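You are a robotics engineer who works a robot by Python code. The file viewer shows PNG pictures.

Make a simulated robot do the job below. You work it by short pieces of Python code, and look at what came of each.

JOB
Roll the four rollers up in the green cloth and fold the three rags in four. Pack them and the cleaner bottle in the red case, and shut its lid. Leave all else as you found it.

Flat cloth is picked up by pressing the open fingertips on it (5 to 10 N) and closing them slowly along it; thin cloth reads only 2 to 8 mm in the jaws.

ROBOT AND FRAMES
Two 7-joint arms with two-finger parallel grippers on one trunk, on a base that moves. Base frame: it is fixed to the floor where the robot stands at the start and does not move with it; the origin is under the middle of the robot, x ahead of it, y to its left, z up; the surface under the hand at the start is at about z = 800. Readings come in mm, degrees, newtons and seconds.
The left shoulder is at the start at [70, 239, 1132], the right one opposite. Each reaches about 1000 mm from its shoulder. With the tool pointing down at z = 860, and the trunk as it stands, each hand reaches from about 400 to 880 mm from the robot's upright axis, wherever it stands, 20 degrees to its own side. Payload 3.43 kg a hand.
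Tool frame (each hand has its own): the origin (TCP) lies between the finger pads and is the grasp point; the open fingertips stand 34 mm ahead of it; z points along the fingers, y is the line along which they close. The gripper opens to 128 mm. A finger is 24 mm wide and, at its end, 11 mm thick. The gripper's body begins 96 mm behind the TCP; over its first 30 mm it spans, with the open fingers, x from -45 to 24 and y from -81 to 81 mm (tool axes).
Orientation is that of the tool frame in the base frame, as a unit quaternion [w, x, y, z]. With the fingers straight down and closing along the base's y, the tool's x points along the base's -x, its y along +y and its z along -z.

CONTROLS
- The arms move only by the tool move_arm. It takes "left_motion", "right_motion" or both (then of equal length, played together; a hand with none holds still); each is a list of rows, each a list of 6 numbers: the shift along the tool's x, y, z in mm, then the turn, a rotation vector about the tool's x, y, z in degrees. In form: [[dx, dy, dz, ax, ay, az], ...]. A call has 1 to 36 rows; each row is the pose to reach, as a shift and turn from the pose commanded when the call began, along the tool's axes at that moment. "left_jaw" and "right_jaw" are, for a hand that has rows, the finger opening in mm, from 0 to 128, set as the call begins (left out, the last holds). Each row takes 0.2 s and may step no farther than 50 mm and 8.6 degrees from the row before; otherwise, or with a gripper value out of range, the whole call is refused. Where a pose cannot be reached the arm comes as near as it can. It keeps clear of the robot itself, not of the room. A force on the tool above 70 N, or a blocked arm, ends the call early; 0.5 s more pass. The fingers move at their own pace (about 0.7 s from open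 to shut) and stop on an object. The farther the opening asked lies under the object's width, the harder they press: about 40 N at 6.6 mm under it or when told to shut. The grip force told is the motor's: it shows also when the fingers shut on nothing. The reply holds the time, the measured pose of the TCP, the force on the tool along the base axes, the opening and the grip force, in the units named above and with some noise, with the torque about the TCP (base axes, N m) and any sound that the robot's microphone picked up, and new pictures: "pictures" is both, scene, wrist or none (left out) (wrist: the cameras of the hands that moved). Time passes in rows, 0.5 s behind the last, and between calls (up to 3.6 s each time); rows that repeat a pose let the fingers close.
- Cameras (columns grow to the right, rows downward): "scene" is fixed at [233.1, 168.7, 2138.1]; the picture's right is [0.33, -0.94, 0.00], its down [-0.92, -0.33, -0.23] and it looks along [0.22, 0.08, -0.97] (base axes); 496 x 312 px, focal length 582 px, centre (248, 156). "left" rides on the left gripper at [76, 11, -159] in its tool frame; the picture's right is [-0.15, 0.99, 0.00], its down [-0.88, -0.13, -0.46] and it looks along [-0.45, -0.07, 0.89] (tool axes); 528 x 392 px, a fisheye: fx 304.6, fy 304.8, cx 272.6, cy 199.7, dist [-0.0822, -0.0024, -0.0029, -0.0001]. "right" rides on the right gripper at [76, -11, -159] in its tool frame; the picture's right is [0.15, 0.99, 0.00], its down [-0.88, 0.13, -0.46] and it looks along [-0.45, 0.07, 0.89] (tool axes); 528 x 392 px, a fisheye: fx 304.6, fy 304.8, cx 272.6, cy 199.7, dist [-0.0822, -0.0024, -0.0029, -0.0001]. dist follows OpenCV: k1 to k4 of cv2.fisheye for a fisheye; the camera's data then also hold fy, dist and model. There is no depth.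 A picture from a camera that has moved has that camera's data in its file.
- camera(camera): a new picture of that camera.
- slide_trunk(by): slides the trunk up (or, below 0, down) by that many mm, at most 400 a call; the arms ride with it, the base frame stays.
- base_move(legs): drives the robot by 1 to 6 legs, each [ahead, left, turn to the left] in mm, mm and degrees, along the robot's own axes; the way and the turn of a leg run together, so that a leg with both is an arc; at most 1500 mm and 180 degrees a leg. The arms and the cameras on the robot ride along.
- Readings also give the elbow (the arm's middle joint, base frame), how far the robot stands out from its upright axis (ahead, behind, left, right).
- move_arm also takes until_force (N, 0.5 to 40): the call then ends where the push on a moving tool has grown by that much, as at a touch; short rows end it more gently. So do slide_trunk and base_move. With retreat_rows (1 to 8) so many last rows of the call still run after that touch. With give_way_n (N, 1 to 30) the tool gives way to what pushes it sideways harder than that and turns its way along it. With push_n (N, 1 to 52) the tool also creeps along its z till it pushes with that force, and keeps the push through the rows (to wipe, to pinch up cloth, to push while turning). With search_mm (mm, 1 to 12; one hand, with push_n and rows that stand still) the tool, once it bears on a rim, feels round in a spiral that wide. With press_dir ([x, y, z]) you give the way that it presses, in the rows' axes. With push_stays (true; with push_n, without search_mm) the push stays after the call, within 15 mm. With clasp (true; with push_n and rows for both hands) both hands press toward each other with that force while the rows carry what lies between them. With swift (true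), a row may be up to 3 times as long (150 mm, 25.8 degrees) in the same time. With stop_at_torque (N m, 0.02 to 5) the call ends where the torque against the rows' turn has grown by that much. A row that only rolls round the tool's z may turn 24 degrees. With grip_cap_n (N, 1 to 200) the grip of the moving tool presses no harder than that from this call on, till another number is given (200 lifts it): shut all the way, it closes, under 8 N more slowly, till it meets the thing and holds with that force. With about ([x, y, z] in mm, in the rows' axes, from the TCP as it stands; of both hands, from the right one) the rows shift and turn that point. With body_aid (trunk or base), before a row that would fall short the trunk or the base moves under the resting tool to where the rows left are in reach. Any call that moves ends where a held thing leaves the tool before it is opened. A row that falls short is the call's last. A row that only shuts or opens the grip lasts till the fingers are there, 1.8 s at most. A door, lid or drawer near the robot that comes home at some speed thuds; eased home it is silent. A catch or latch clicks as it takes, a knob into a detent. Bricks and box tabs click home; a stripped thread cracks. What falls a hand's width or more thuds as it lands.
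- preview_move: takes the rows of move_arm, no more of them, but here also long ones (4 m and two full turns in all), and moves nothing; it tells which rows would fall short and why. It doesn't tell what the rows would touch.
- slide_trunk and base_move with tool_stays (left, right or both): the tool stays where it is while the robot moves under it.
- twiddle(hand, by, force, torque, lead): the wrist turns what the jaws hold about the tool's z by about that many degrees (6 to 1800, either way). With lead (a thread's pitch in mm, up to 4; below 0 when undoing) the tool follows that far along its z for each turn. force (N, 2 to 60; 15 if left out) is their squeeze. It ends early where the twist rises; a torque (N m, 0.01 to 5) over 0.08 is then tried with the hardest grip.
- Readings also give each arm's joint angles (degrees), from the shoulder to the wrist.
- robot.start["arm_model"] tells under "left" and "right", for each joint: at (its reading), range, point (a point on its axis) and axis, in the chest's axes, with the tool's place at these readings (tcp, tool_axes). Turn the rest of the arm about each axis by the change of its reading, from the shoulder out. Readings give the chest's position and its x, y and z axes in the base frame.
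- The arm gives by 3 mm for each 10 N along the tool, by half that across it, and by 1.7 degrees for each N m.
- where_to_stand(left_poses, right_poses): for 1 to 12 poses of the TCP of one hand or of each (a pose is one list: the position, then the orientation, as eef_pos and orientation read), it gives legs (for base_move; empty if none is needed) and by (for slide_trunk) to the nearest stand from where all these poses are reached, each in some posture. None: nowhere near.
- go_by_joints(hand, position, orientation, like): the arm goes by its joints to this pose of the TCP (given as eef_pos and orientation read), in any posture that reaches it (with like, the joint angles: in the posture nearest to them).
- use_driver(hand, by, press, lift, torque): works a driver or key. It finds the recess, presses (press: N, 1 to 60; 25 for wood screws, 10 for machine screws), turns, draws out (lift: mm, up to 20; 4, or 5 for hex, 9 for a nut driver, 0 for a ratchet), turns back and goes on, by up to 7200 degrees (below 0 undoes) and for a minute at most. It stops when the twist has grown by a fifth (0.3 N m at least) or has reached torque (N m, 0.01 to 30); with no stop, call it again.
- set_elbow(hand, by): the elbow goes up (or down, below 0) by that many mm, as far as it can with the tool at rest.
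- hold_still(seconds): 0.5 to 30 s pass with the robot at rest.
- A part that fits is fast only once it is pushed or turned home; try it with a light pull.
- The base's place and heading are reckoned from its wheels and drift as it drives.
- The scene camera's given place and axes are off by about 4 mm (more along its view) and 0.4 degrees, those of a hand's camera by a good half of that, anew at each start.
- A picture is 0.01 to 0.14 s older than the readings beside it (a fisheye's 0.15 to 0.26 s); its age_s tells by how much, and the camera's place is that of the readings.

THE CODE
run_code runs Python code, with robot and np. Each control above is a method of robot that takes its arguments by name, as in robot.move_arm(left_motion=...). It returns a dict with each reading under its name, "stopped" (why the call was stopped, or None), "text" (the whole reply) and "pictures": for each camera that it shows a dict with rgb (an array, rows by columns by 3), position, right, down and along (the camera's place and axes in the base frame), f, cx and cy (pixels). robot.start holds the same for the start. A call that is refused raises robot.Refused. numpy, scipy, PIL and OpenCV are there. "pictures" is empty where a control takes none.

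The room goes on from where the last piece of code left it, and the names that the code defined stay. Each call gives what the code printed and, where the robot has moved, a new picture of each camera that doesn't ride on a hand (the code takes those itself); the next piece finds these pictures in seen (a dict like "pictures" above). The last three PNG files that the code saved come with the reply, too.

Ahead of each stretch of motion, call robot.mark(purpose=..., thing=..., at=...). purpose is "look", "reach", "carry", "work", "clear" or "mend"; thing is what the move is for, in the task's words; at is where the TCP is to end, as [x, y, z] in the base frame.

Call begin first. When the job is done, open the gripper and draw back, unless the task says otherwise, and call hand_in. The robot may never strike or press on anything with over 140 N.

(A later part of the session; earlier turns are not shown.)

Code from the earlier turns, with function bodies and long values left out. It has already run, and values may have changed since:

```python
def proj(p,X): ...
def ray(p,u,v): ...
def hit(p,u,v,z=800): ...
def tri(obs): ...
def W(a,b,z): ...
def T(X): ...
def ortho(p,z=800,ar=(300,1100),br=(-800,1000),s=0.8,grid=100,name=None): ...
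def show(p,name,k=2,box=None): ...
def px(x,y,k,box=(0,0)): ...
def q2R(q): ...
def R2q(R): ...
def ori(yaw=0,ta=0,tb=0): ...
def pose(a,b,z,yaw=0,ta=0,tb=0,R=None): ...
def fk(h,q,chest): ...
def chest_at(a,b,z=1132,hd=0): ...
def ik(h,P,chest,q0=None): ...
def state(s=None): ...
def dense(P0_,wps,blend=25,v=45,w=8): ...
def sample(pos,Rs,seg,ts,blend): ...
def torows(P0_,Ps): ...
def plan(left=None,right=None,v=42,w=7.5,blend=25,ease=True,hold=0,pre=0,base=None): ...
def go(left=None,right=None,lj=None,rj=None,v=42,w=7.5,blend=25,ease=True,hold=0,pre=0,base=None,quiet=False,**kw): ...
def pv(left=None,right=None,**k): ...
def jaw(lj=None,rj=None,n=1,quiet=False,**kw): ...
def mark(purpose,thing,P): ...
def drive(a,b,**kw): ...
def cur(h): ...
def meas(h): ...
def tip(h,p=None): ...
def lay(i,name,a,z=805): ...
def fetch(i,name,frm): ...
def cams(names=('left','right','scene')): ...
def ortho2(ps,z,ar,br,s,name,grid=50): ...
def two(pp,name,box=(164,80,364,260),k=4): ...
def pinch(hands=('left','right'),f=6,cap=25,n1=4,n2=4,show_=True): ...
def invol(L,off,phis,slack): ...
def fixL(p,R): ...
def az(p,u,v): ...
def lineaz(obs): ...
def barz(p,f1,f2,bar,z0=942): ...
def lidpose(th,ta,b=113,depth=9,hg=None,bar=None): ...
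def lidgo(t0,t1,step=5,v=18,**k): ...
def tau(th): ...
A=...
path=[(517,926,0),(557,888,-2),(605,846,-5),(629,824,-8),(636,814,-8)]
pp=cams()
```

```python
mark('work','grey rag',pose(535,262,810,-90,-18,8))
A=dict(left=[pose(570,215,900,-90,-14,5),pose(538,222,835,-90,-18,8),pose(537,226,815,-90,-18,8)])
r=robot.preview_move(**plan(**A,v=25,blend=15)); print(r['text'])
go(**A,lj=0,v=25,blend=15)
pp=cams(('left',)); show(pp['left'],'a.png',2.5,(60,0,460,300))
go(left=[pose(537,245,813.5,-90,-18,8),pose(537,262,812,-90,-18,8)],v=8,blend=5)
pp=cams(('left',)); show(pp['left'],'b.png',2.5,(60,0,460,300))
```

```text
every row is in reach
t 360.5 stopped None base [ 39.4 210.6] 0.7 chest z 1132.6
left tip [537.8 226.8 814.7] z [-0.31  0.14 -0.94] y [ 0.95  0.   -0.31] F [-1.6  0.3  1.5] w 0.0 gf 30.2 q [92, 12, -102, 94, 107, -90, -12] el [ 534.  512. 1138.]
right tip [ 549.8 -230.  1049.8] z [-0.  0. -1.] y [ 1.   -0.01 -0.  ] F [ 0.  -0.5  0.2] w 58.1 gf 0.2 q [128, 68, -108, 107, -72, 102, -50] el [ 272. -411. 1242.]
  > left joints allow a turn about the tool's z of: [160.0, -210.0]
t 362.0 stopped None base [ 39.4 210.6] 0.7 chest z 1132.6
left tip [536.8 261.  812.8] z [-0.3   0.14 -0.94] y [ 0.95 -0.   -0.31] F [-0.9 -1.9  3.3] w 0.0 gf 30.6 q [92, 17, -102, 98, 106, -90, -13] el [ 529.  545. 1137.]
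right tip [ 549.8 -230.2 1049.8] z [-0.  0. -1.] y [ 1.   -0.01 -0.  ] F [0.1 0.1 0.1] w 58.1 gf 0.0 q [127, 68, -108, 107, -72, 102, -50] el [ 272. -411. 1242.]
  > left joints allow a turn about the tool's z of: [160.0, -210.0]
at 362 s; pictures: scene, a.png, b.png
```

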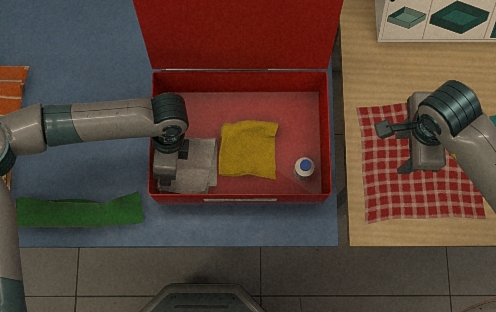

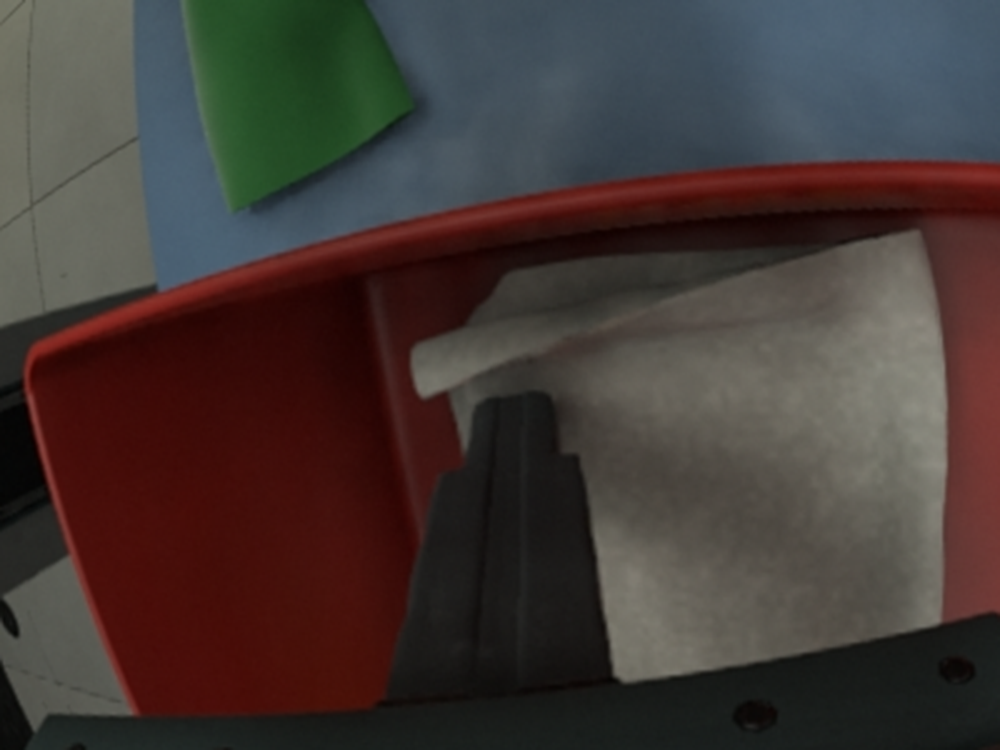

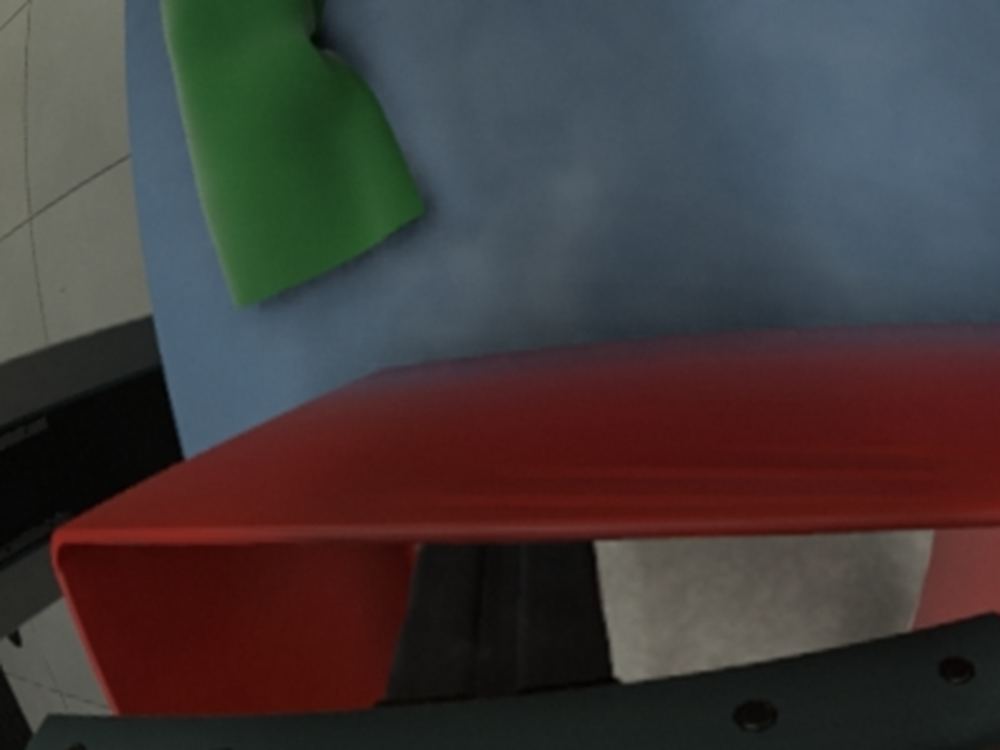

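```python
mark('clear','grey rag',pose(570,240,975,-90))
go(left=[pose(539,259,840,-90,-16,7),pose(560,235,930,-90,-6,3),pose(570,225,975,-90)],v=28,blend=20)
pp=cams(); show(pp['left'],'a.png',2.5,(60,0,460,300)); ortho(pp['left'],809,(470,720),(60,310),3.5,25,'b.png')
```

```text
t 364.1 stopped None base [ 39.4 210.6] 0.7 chest z 1132.7
left tip [569.9 225.9 975.5] z [-0.  0. -1.] y [ 1.  0. -0.] F [-0.1  0.   0.1] w 0.0 gf 30.5 q [106, 19, -93, 105, 106, -88, -4] el [ 508.  561. 1250.]
right tip [ 549.8 -230.  1049.8] z [-0.  0. -1.] y [ 1.   -0.01 -0.  ] F [-0.  -0.1  0.3] w 58.1 gf 0.2 q [127, 68, -108, 107, -72, 102, -51] el [ 272. -411. 1242.]
  > left joints allow a turn about the tool's z of: [170.0, -210.0]
at 364 s; pictures: scene, a.png, b.png
```

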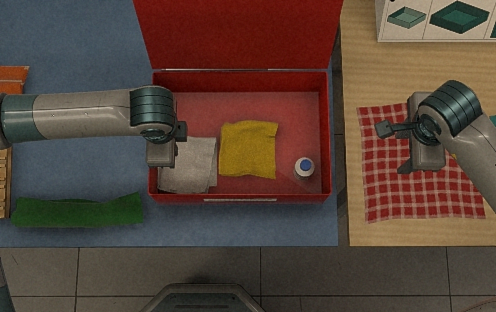

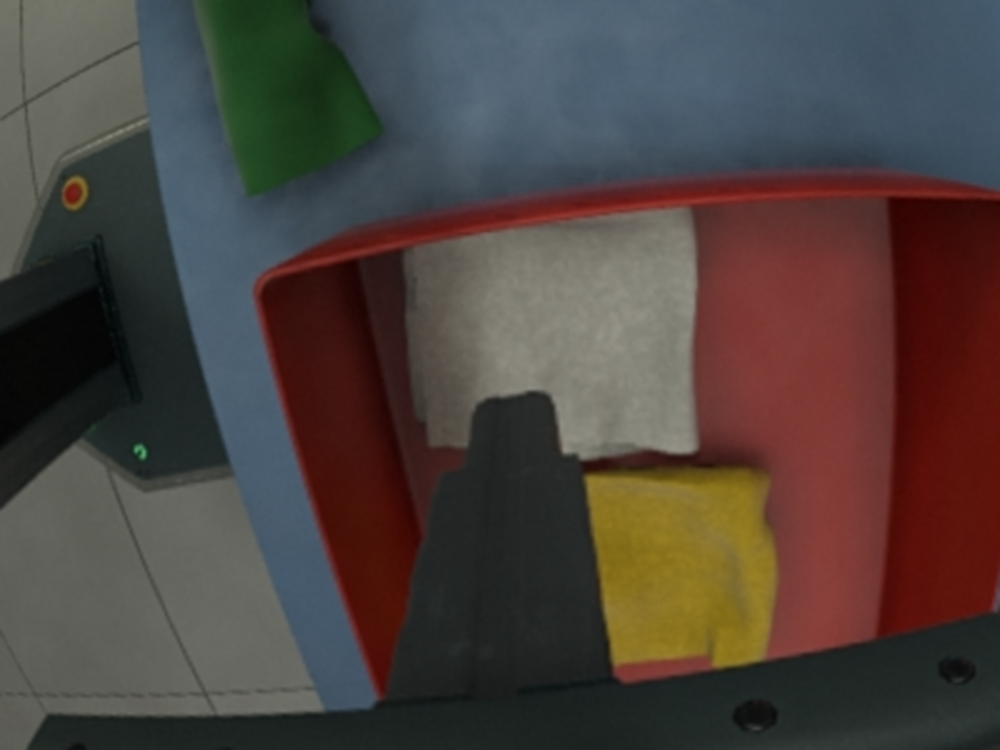

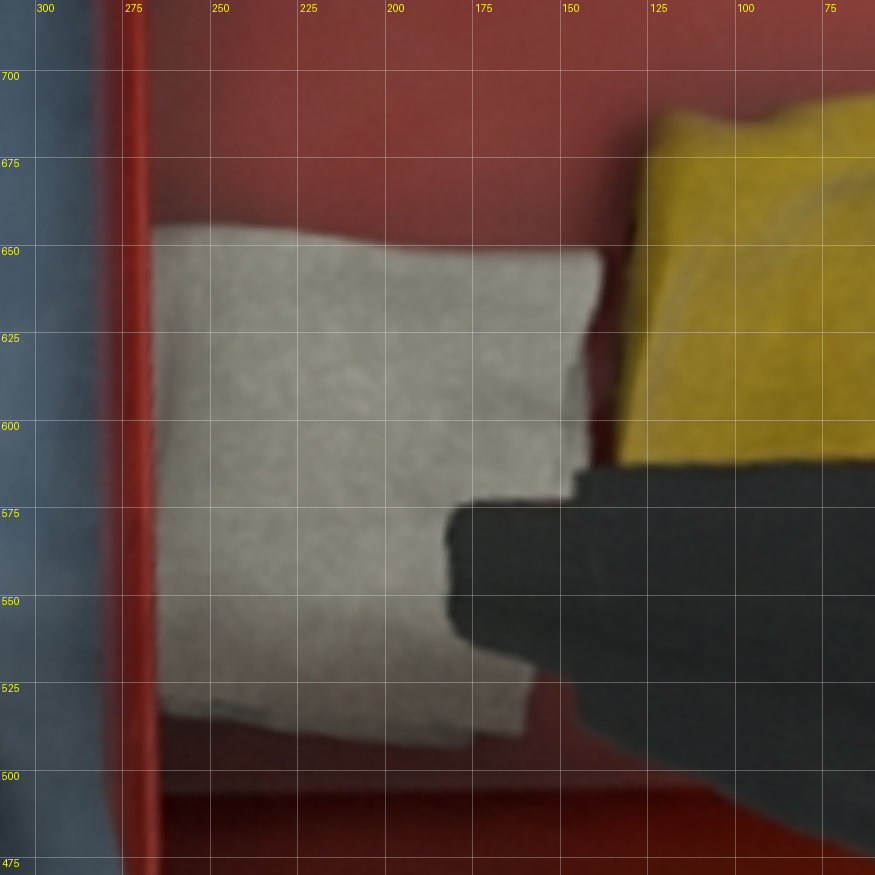

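```python
state()
```

```text
t 364.1 stopped None base [ 39.4 210.6] 0.7 chest z 1132.7
left tip [569.9 225.9 975.5] z [-0.  0. -1.] y [ 1.  0. -0.] F [-0.1  0.   0.1] w 0.0 gf 30.5 q [106, 19, -93, 105, 106, -88, -4] el [ 508.  561. 1250.]
right tip [ 549.8 -230.  1049.8] z [-0.  0. -1.] y [ 1.   -0.01 -0.  ] F [-0.  -0.1  0.3] w 58.1 gf 0.2 q [127, 68, -108, 107, -72, 102, -51] el [ 272. -411. 1242.]
  > left joints allow a turn about the tool's z of: [170.0, -210.0]
at 364 s; pictures: none, as the robot has not moved
```

```python
pp=cams()
ortho(pp['scene'],805,(350,950),(-200,900),1.1,50,'a.png')
show(pp['left'],'b.png',2)
ortho(pp['left'],810,(470,790),(-120,310),2.4,50,'c.png')
pv(left=[pose(600,330,1040,-70),pose(740,650,930,-15),pose(770,736,860,0)])
```

```text
every row is in reach
at 364 s; pictures: scene, a.png, b.png, c.png
```

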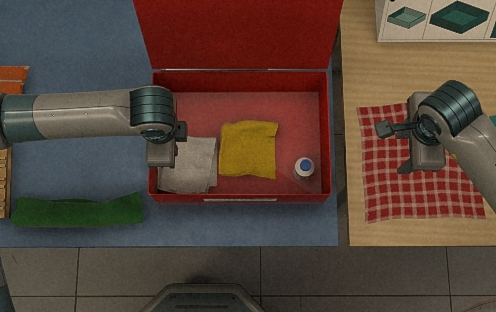

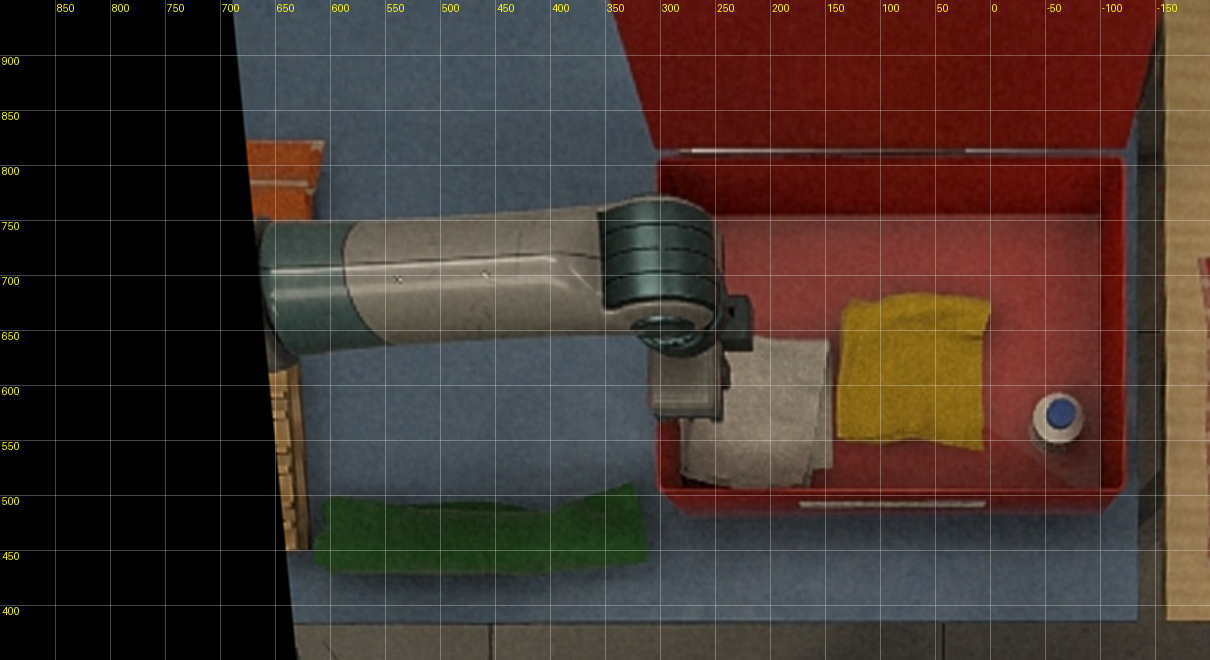

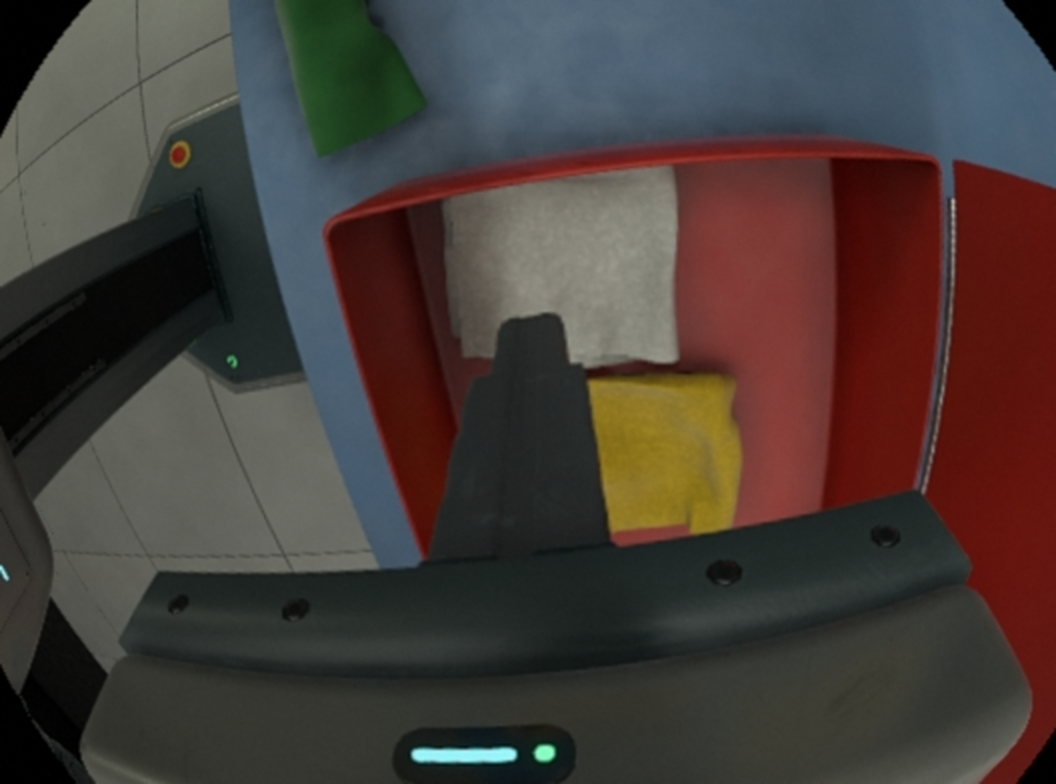

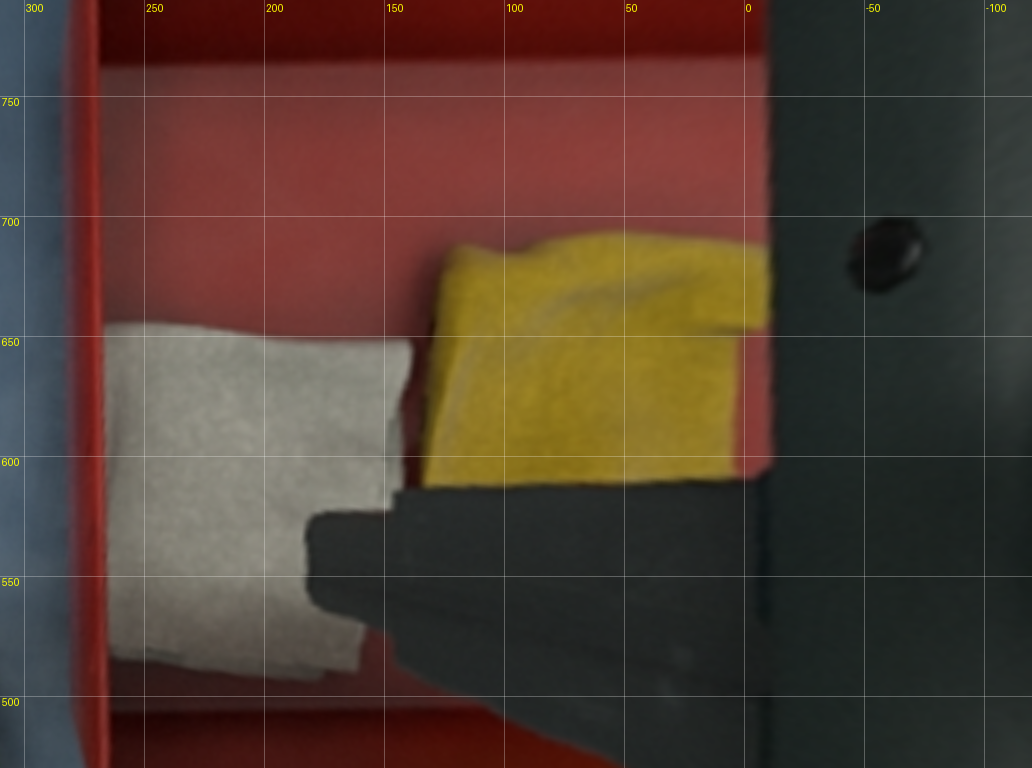

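```python
mark('reach','orange rag',pose(770,736,807,0))
go(left=[pose(595,320,1010,-75),pose(740,650,930,-15),pose(770,736,858,0)],lj=34,blend=50)
pp=cams(('left',))
show(pp['left'],'b.png',2)
ortho(pp['left'],806,(670,880),(590,810),4.2,20,'c.png')
```

```text
t 367.7 stopped None base [ 39.4 210.6] 0.7 chest z 1132.7
left tip [769.2 737.1 856.4] z [ 0. -0. -1.] y [-0.  1. -0.] F [-0.2 -0.3  0.4] w 34.0 gf 0.1 q [95, 46, -102, 53, 98, -85, 6] el [ 427.  740. 1154.]
right tip [ 549.9 -229.  1050.2] z [-0.  0. -1.] y [ 1.   -0.01 -0.  ] F [ 0.1 -0.3  0. ] w 58.1 gf 0.0 q [127, 68, -108, 107, -72, 102, -51] el [ 272. -411. 1241.]
  > left joints allow a turn about the tool's z of: [170.0, -170.0]
at 368 s; pictures: scene, b.png, c.png
```

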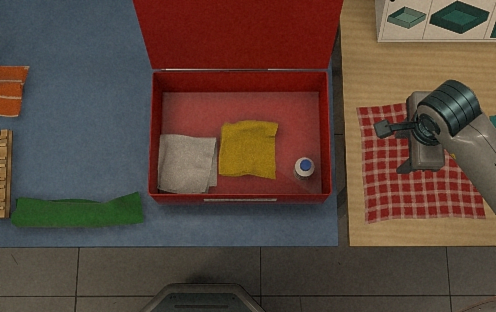

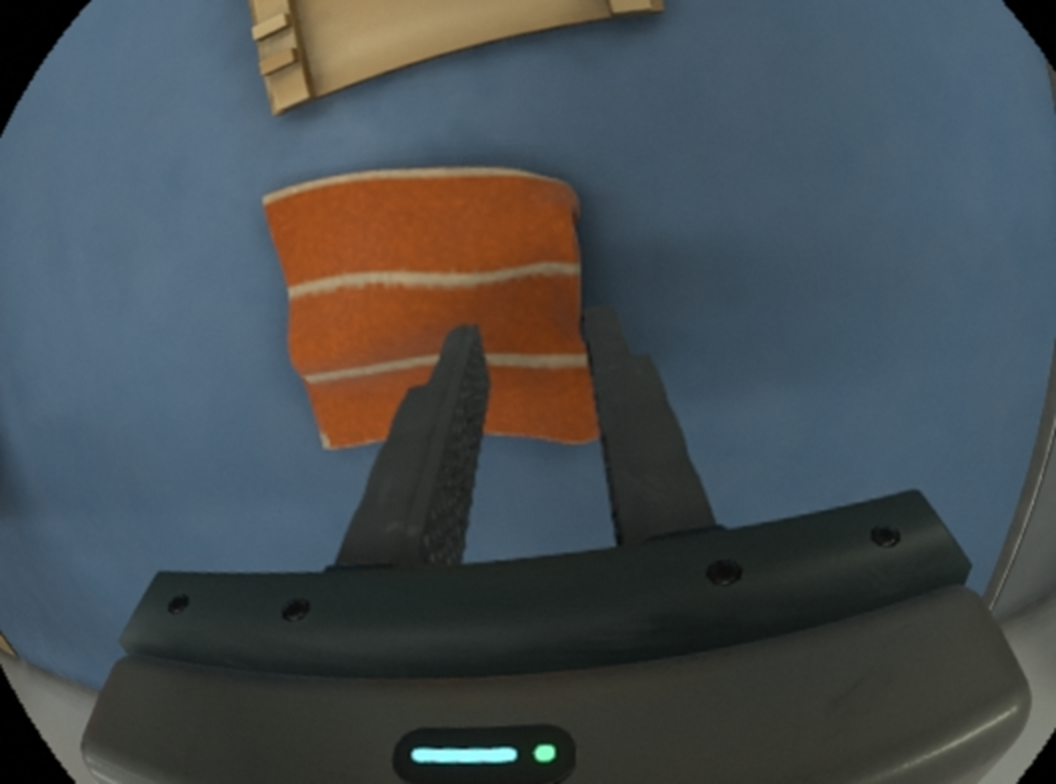

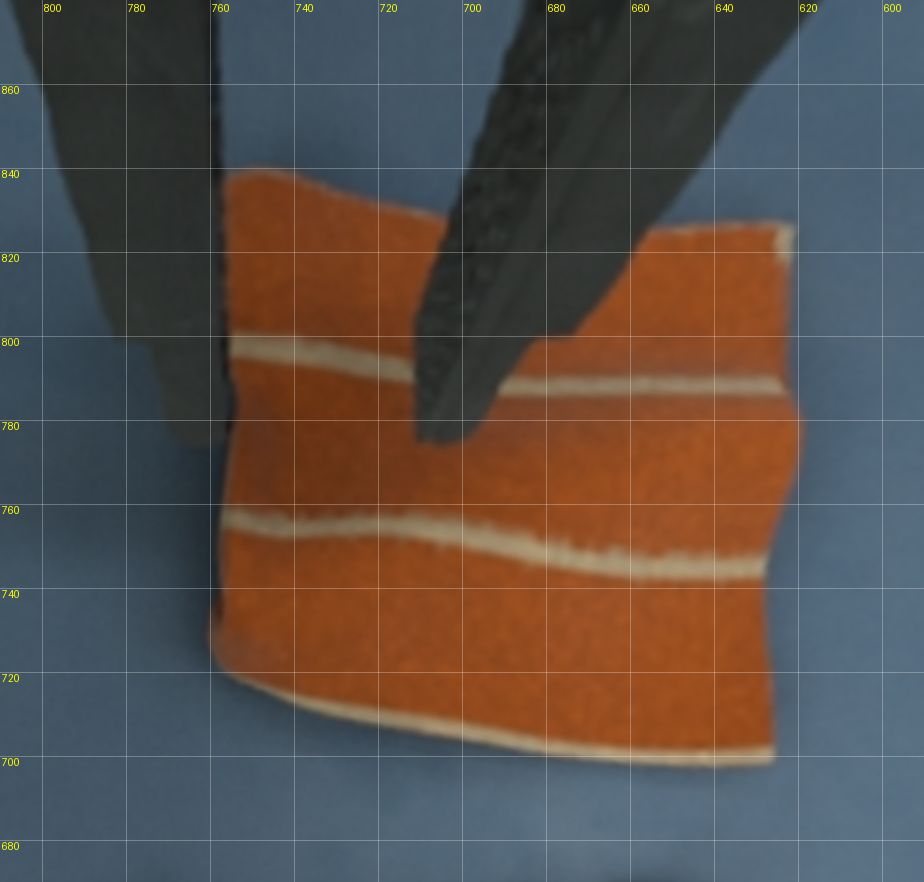

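```python
go(left=[pose(772,743,830,0,0,-2),pose(772,742.5,807,0,0,-2)],v=25)
pp=cams(('left',)); show(pp['left'],'a.png',4,(164,80,364,260))
pinch(('left',),f=9,cap=25)
pp=cams(('left',)); show(pp['left'],'b.png',2)
```

```text
t 368.9 stopped None base [ 39.4 210.6] 0.7 chest z 1133.6
left tip [772.5 741.9 807.6] z [ 0.   -0.03 -1.  ] y [-0.    1.   -0.03] F [-0.6 -0.6  1.4] w 34.0 gf 0.1 q [90, 45, -103, 48, 101, -80, 2] el [ 434.  732. 1129.]
right tip [ 549.7 -229.1 1050.2] z [-0.  0. -1.] y [ 1.   -0.01 -0.  ] F [ 0.3 -0.3  0.3] w 58.1 gf 0.1 q [127, 68, -108, 107, -72, 102, -51] el [ 272. -412. 1242.]
  > left joints allow a turn about the tool's z of: [170.0, -170.0]
pressed [(array([772.8, 742.1, 804.3]), 7.5)] None
t 372.1 stopped None base [ 39.4 210.6] 0.7 chest z 1133.5
left tip [772.9 741.4 804. ] z [ 0.   -0.03 -1.  ] y [ 0.    1.   -0.03] F [ 0.7 -0.1  8.4] w 3.0 gf 24.0 q [90, 45, -102, 48, 100, -80, 2] el [ 435.  732. 1126.]
right tip [ 549.5 -229.7 1050. ] z [-0.  0. -1.] y [ 1.   -0.01 -0.  ] F [ 0.5 -0.2  0.2] w 58.1 gf 0.0 q [127, 68, -108, 107, -72, 102, -51] el [ 272. -411. 1242.]
  > left joints allow a turn about the tool's z of: [170.0, -170.0]
at 372 s; pictures: scene, a.png, b.png
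```

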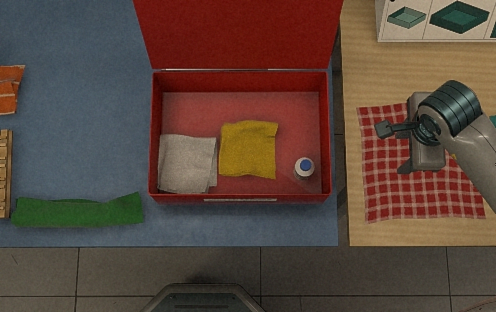

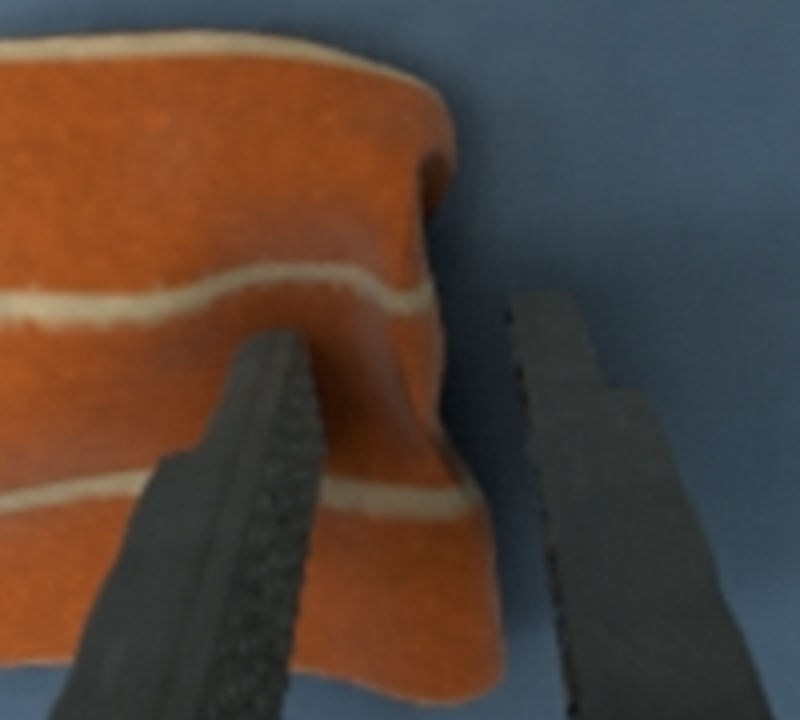

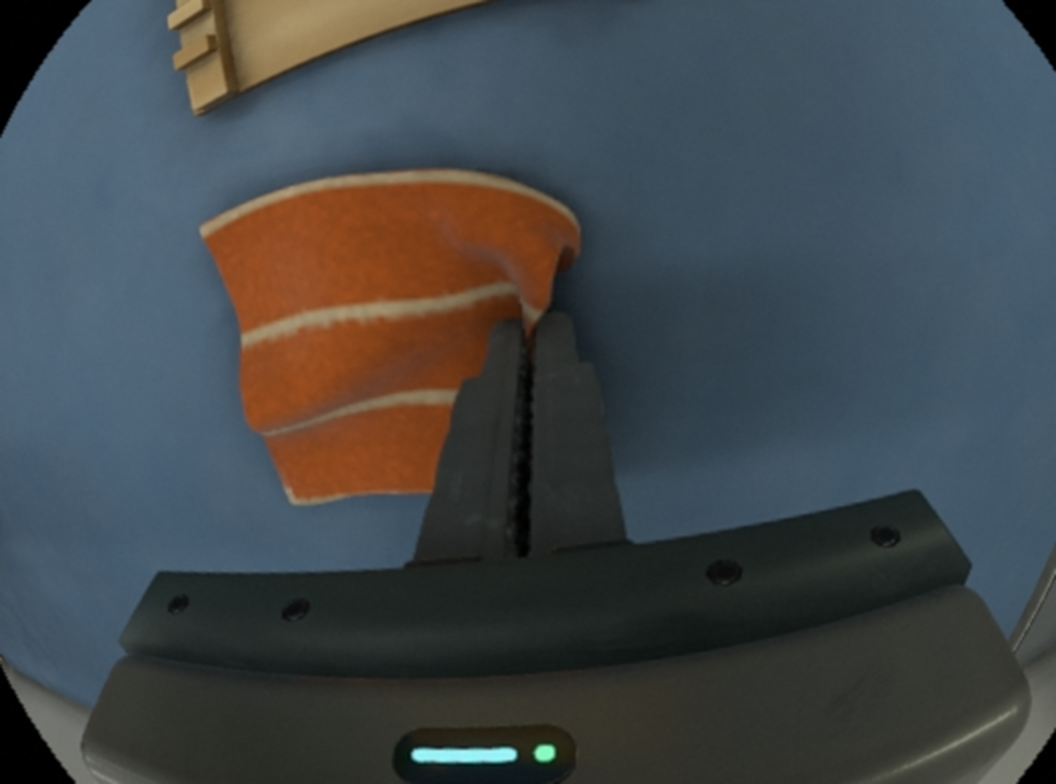

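```python
mark('carry','orange rag',pose(636,205,820,-90))
go(left=[pose(772,735,840,0,0,-2),pose(768,695,910,-5),pose(735,620,985,-25),pose(650,470,1050,-65)],v=32,blend=40)
pp=cams(('left','right')); show(pp['left'],'a.png',2); show(pp['right'],'b.png',2)
```

```text
t 375.6 stopped None base [ 39.4 210.6] 0.7 chest z 1133.8
left tip [ 650.4  470.1 1048.8] z [ 0.  0. -1.] y [0.9  0.43 0.  ] F [-0.1  0.7  0. ] w 3.0 gf 23.9 q [112, 42, -94, 95, 107, -99, -12] el [ 422.  717. 1260.]
right tip [ 549.8 -229.6 1050. ] z [-0.  0. -1.] y [ 1.   -0.01 -0.  ] F [ 0.3 -0.5 -0.3] w 58.1 gf 0.0 q [127, 68, -108, 107, -72, 102, -51] el [ 272. -411. 1242.]
  > left joints allow a turn about the tool's z of: [160.0, -190.0]
at 376 s; pictures: scene, a.png, b.png
```

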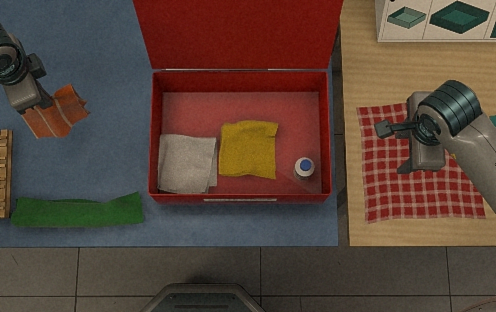

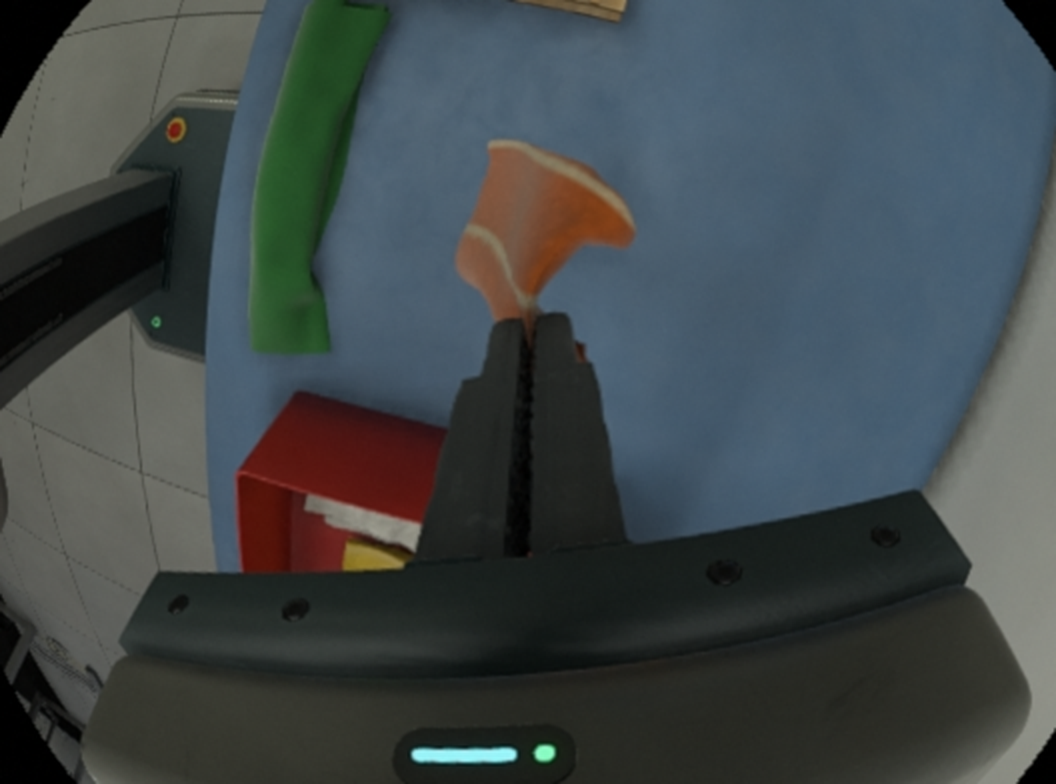

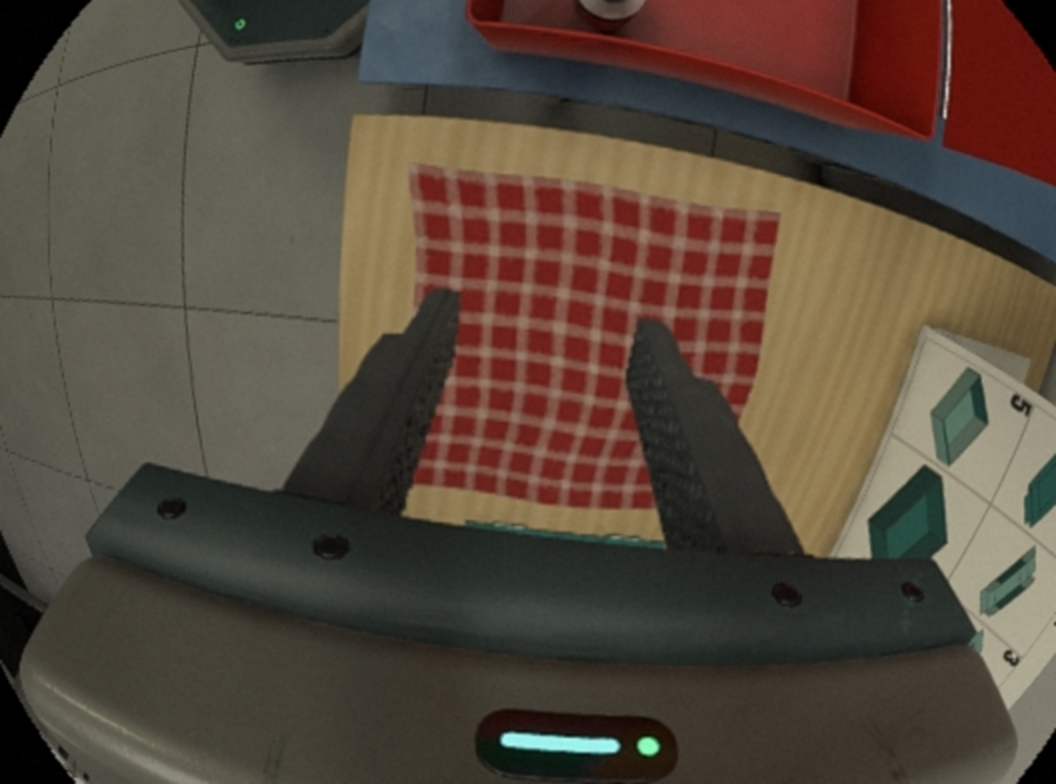

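```python
pp=cams(('left','scene')); show(pp['left'],'a.png',5,(200,50,350,200)); show(pp['scene'],'b.png',8,(0,40,120,160))
ortho(pp['scene'],940,(560,760),(340,600),4,20,'c.png')
```

```text
at 378 s; pictures: a.png, b.png, c.png
```

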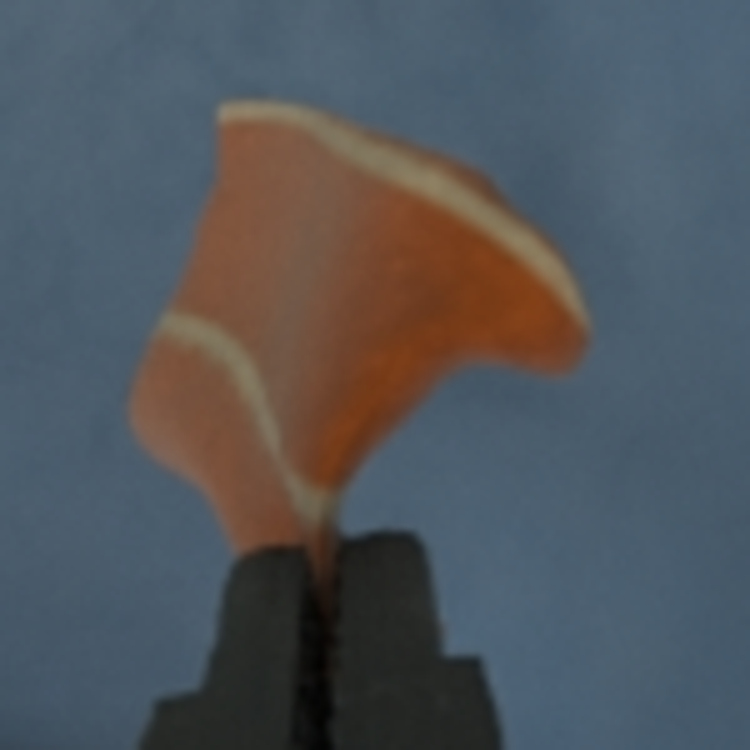

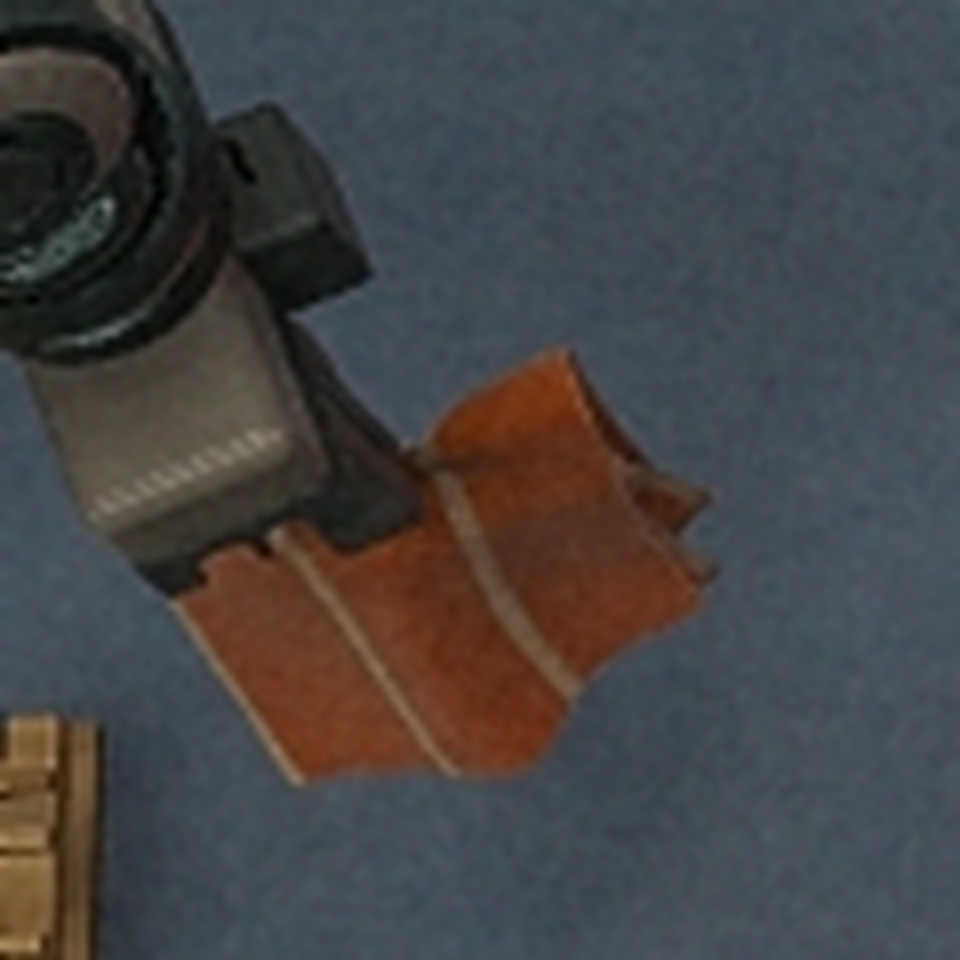

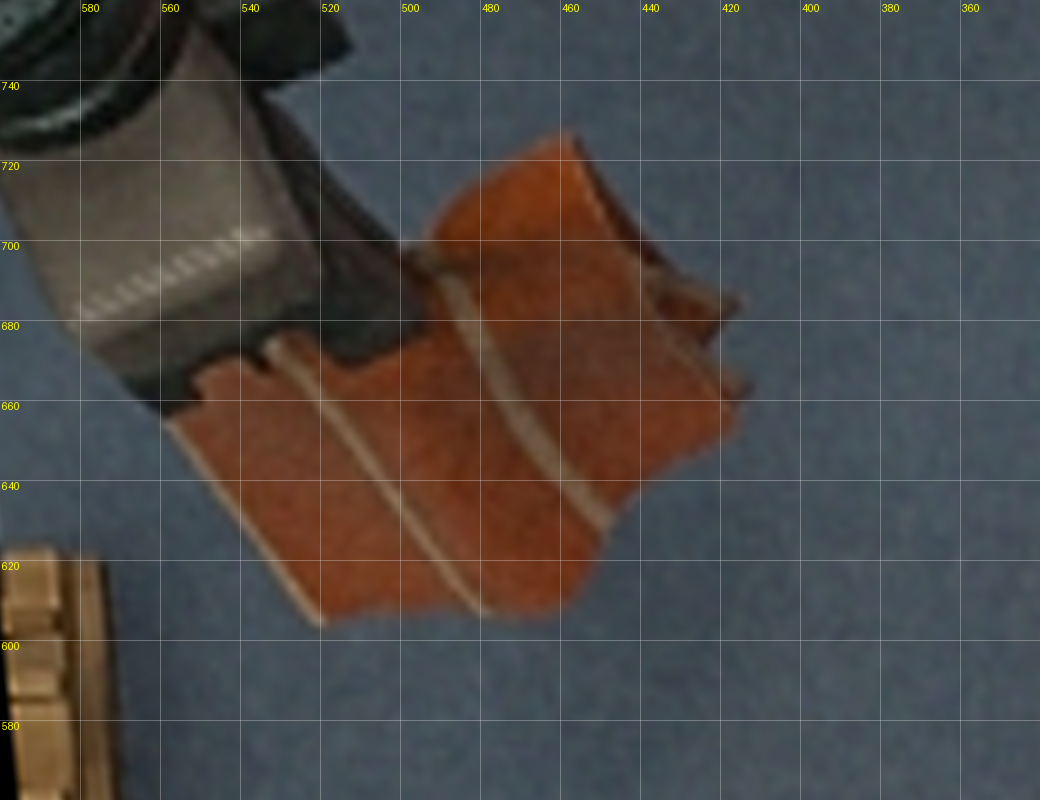

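```python
go(left=[pose(605,380,1092,-85),pose(572,225,1095,-90),pose(562,203,1055,-90),pose(545,203,1000,-90),pose(532,203,955,-90)],v=32,blend=35)
pp=cams(('left','scene')); show(pp['left'],'a.png',2); show(pp['scene'],'b.png',6,(130,70,290,220))
```

```text
t 381.1 stopped None base [ 39.4 210.6] 0.7 chest z 1132.8
left tip [531.  202.7 955.9] z [-0.  0. -1.] y [ 1. -0. -0.] F [-0.1 -0.1  0.4] w 3.0 gf 24.3 q [107, 16, -94, 111, 105, -84, 2] el [ 512.  542. 1251.]
right tip [ 549.7 -230.  1049.8] z [-0.  0. -1.] y [ 1.   -0.01 -0.  ] F [ 0.  -0.5  0.1] w 58.1 gf 0.1 q [127, 68, -108, 107, -72, 102, -50] el [ 272. -411. 1242.]
  > left joints allow a turn about the tool's z of: [170.0, -210.0]
at 381 s; pictures: scene, a.png, b.png
```

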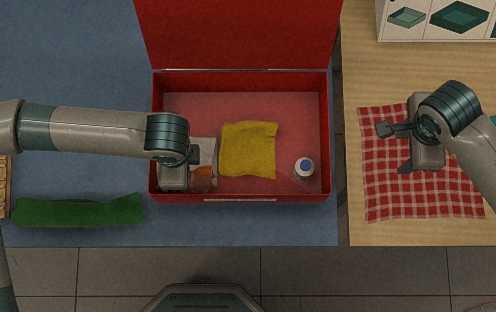

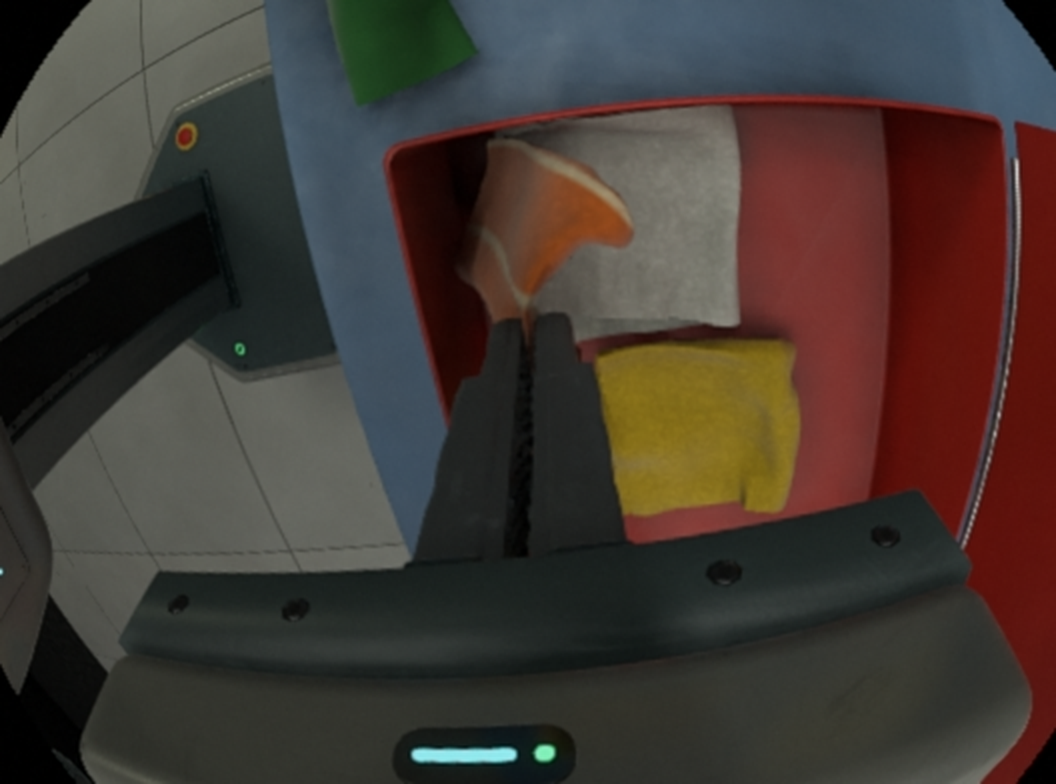

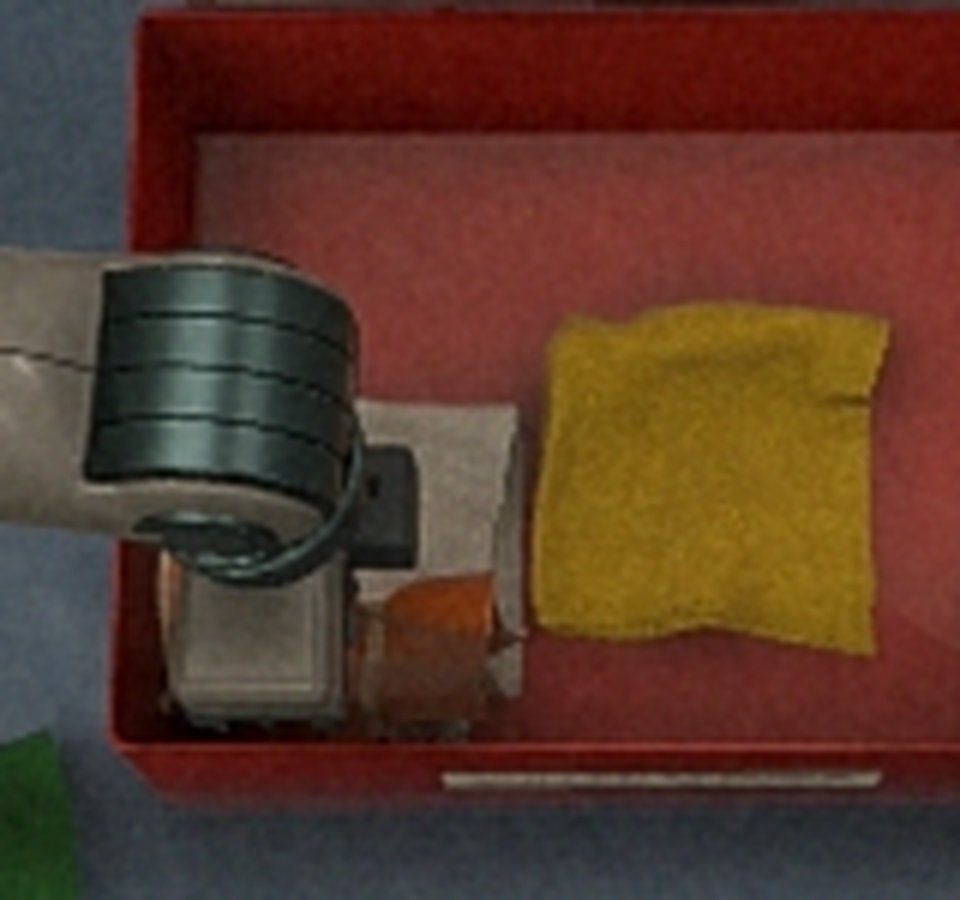

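```python
go(left=[pose(529,202,930,-90,0),pose(564,202,893,-90,-2),pose(608,202,853,-90,-5),pose(630,202,831,-90,-8),pose(636,202,820,-90,-8)],v=24,blend=12)
pp=cams(('left','scene')); show(pp['left'],'a.png',2); show(pp['scene'],'b.png',6,(130,70,290,220))
```

```text
t 384.2 stopped None base [ 39.4 210.6] 0.7 chest z 1132.4
left tip [636.4 201.9 820.4] z [-0.14  0.   -0.99] y [ 0.99  0.   -0.14] F [-0.9 -0.6  0.9] w 3.0 gf 23.7 q [92, 12, -100, 84, 101, -83, -19] el [ 535.  508. 1145.]
right tip [ 549.7 -229.9 1050. ] z [-0.  0. -1.] y [ 1.   -0.01 -0.  ] F [ 0.3 -0.2  0.3] w 58.1 gf 0.0 q [128, 68, -108, 107, -72, 102, -50] el [ 272. -411. 1242.]
  > left joints allow a turn about the tool's z of: [150.0, -210.0]
at 384 s; pictures: scene, a.png, b.png
```

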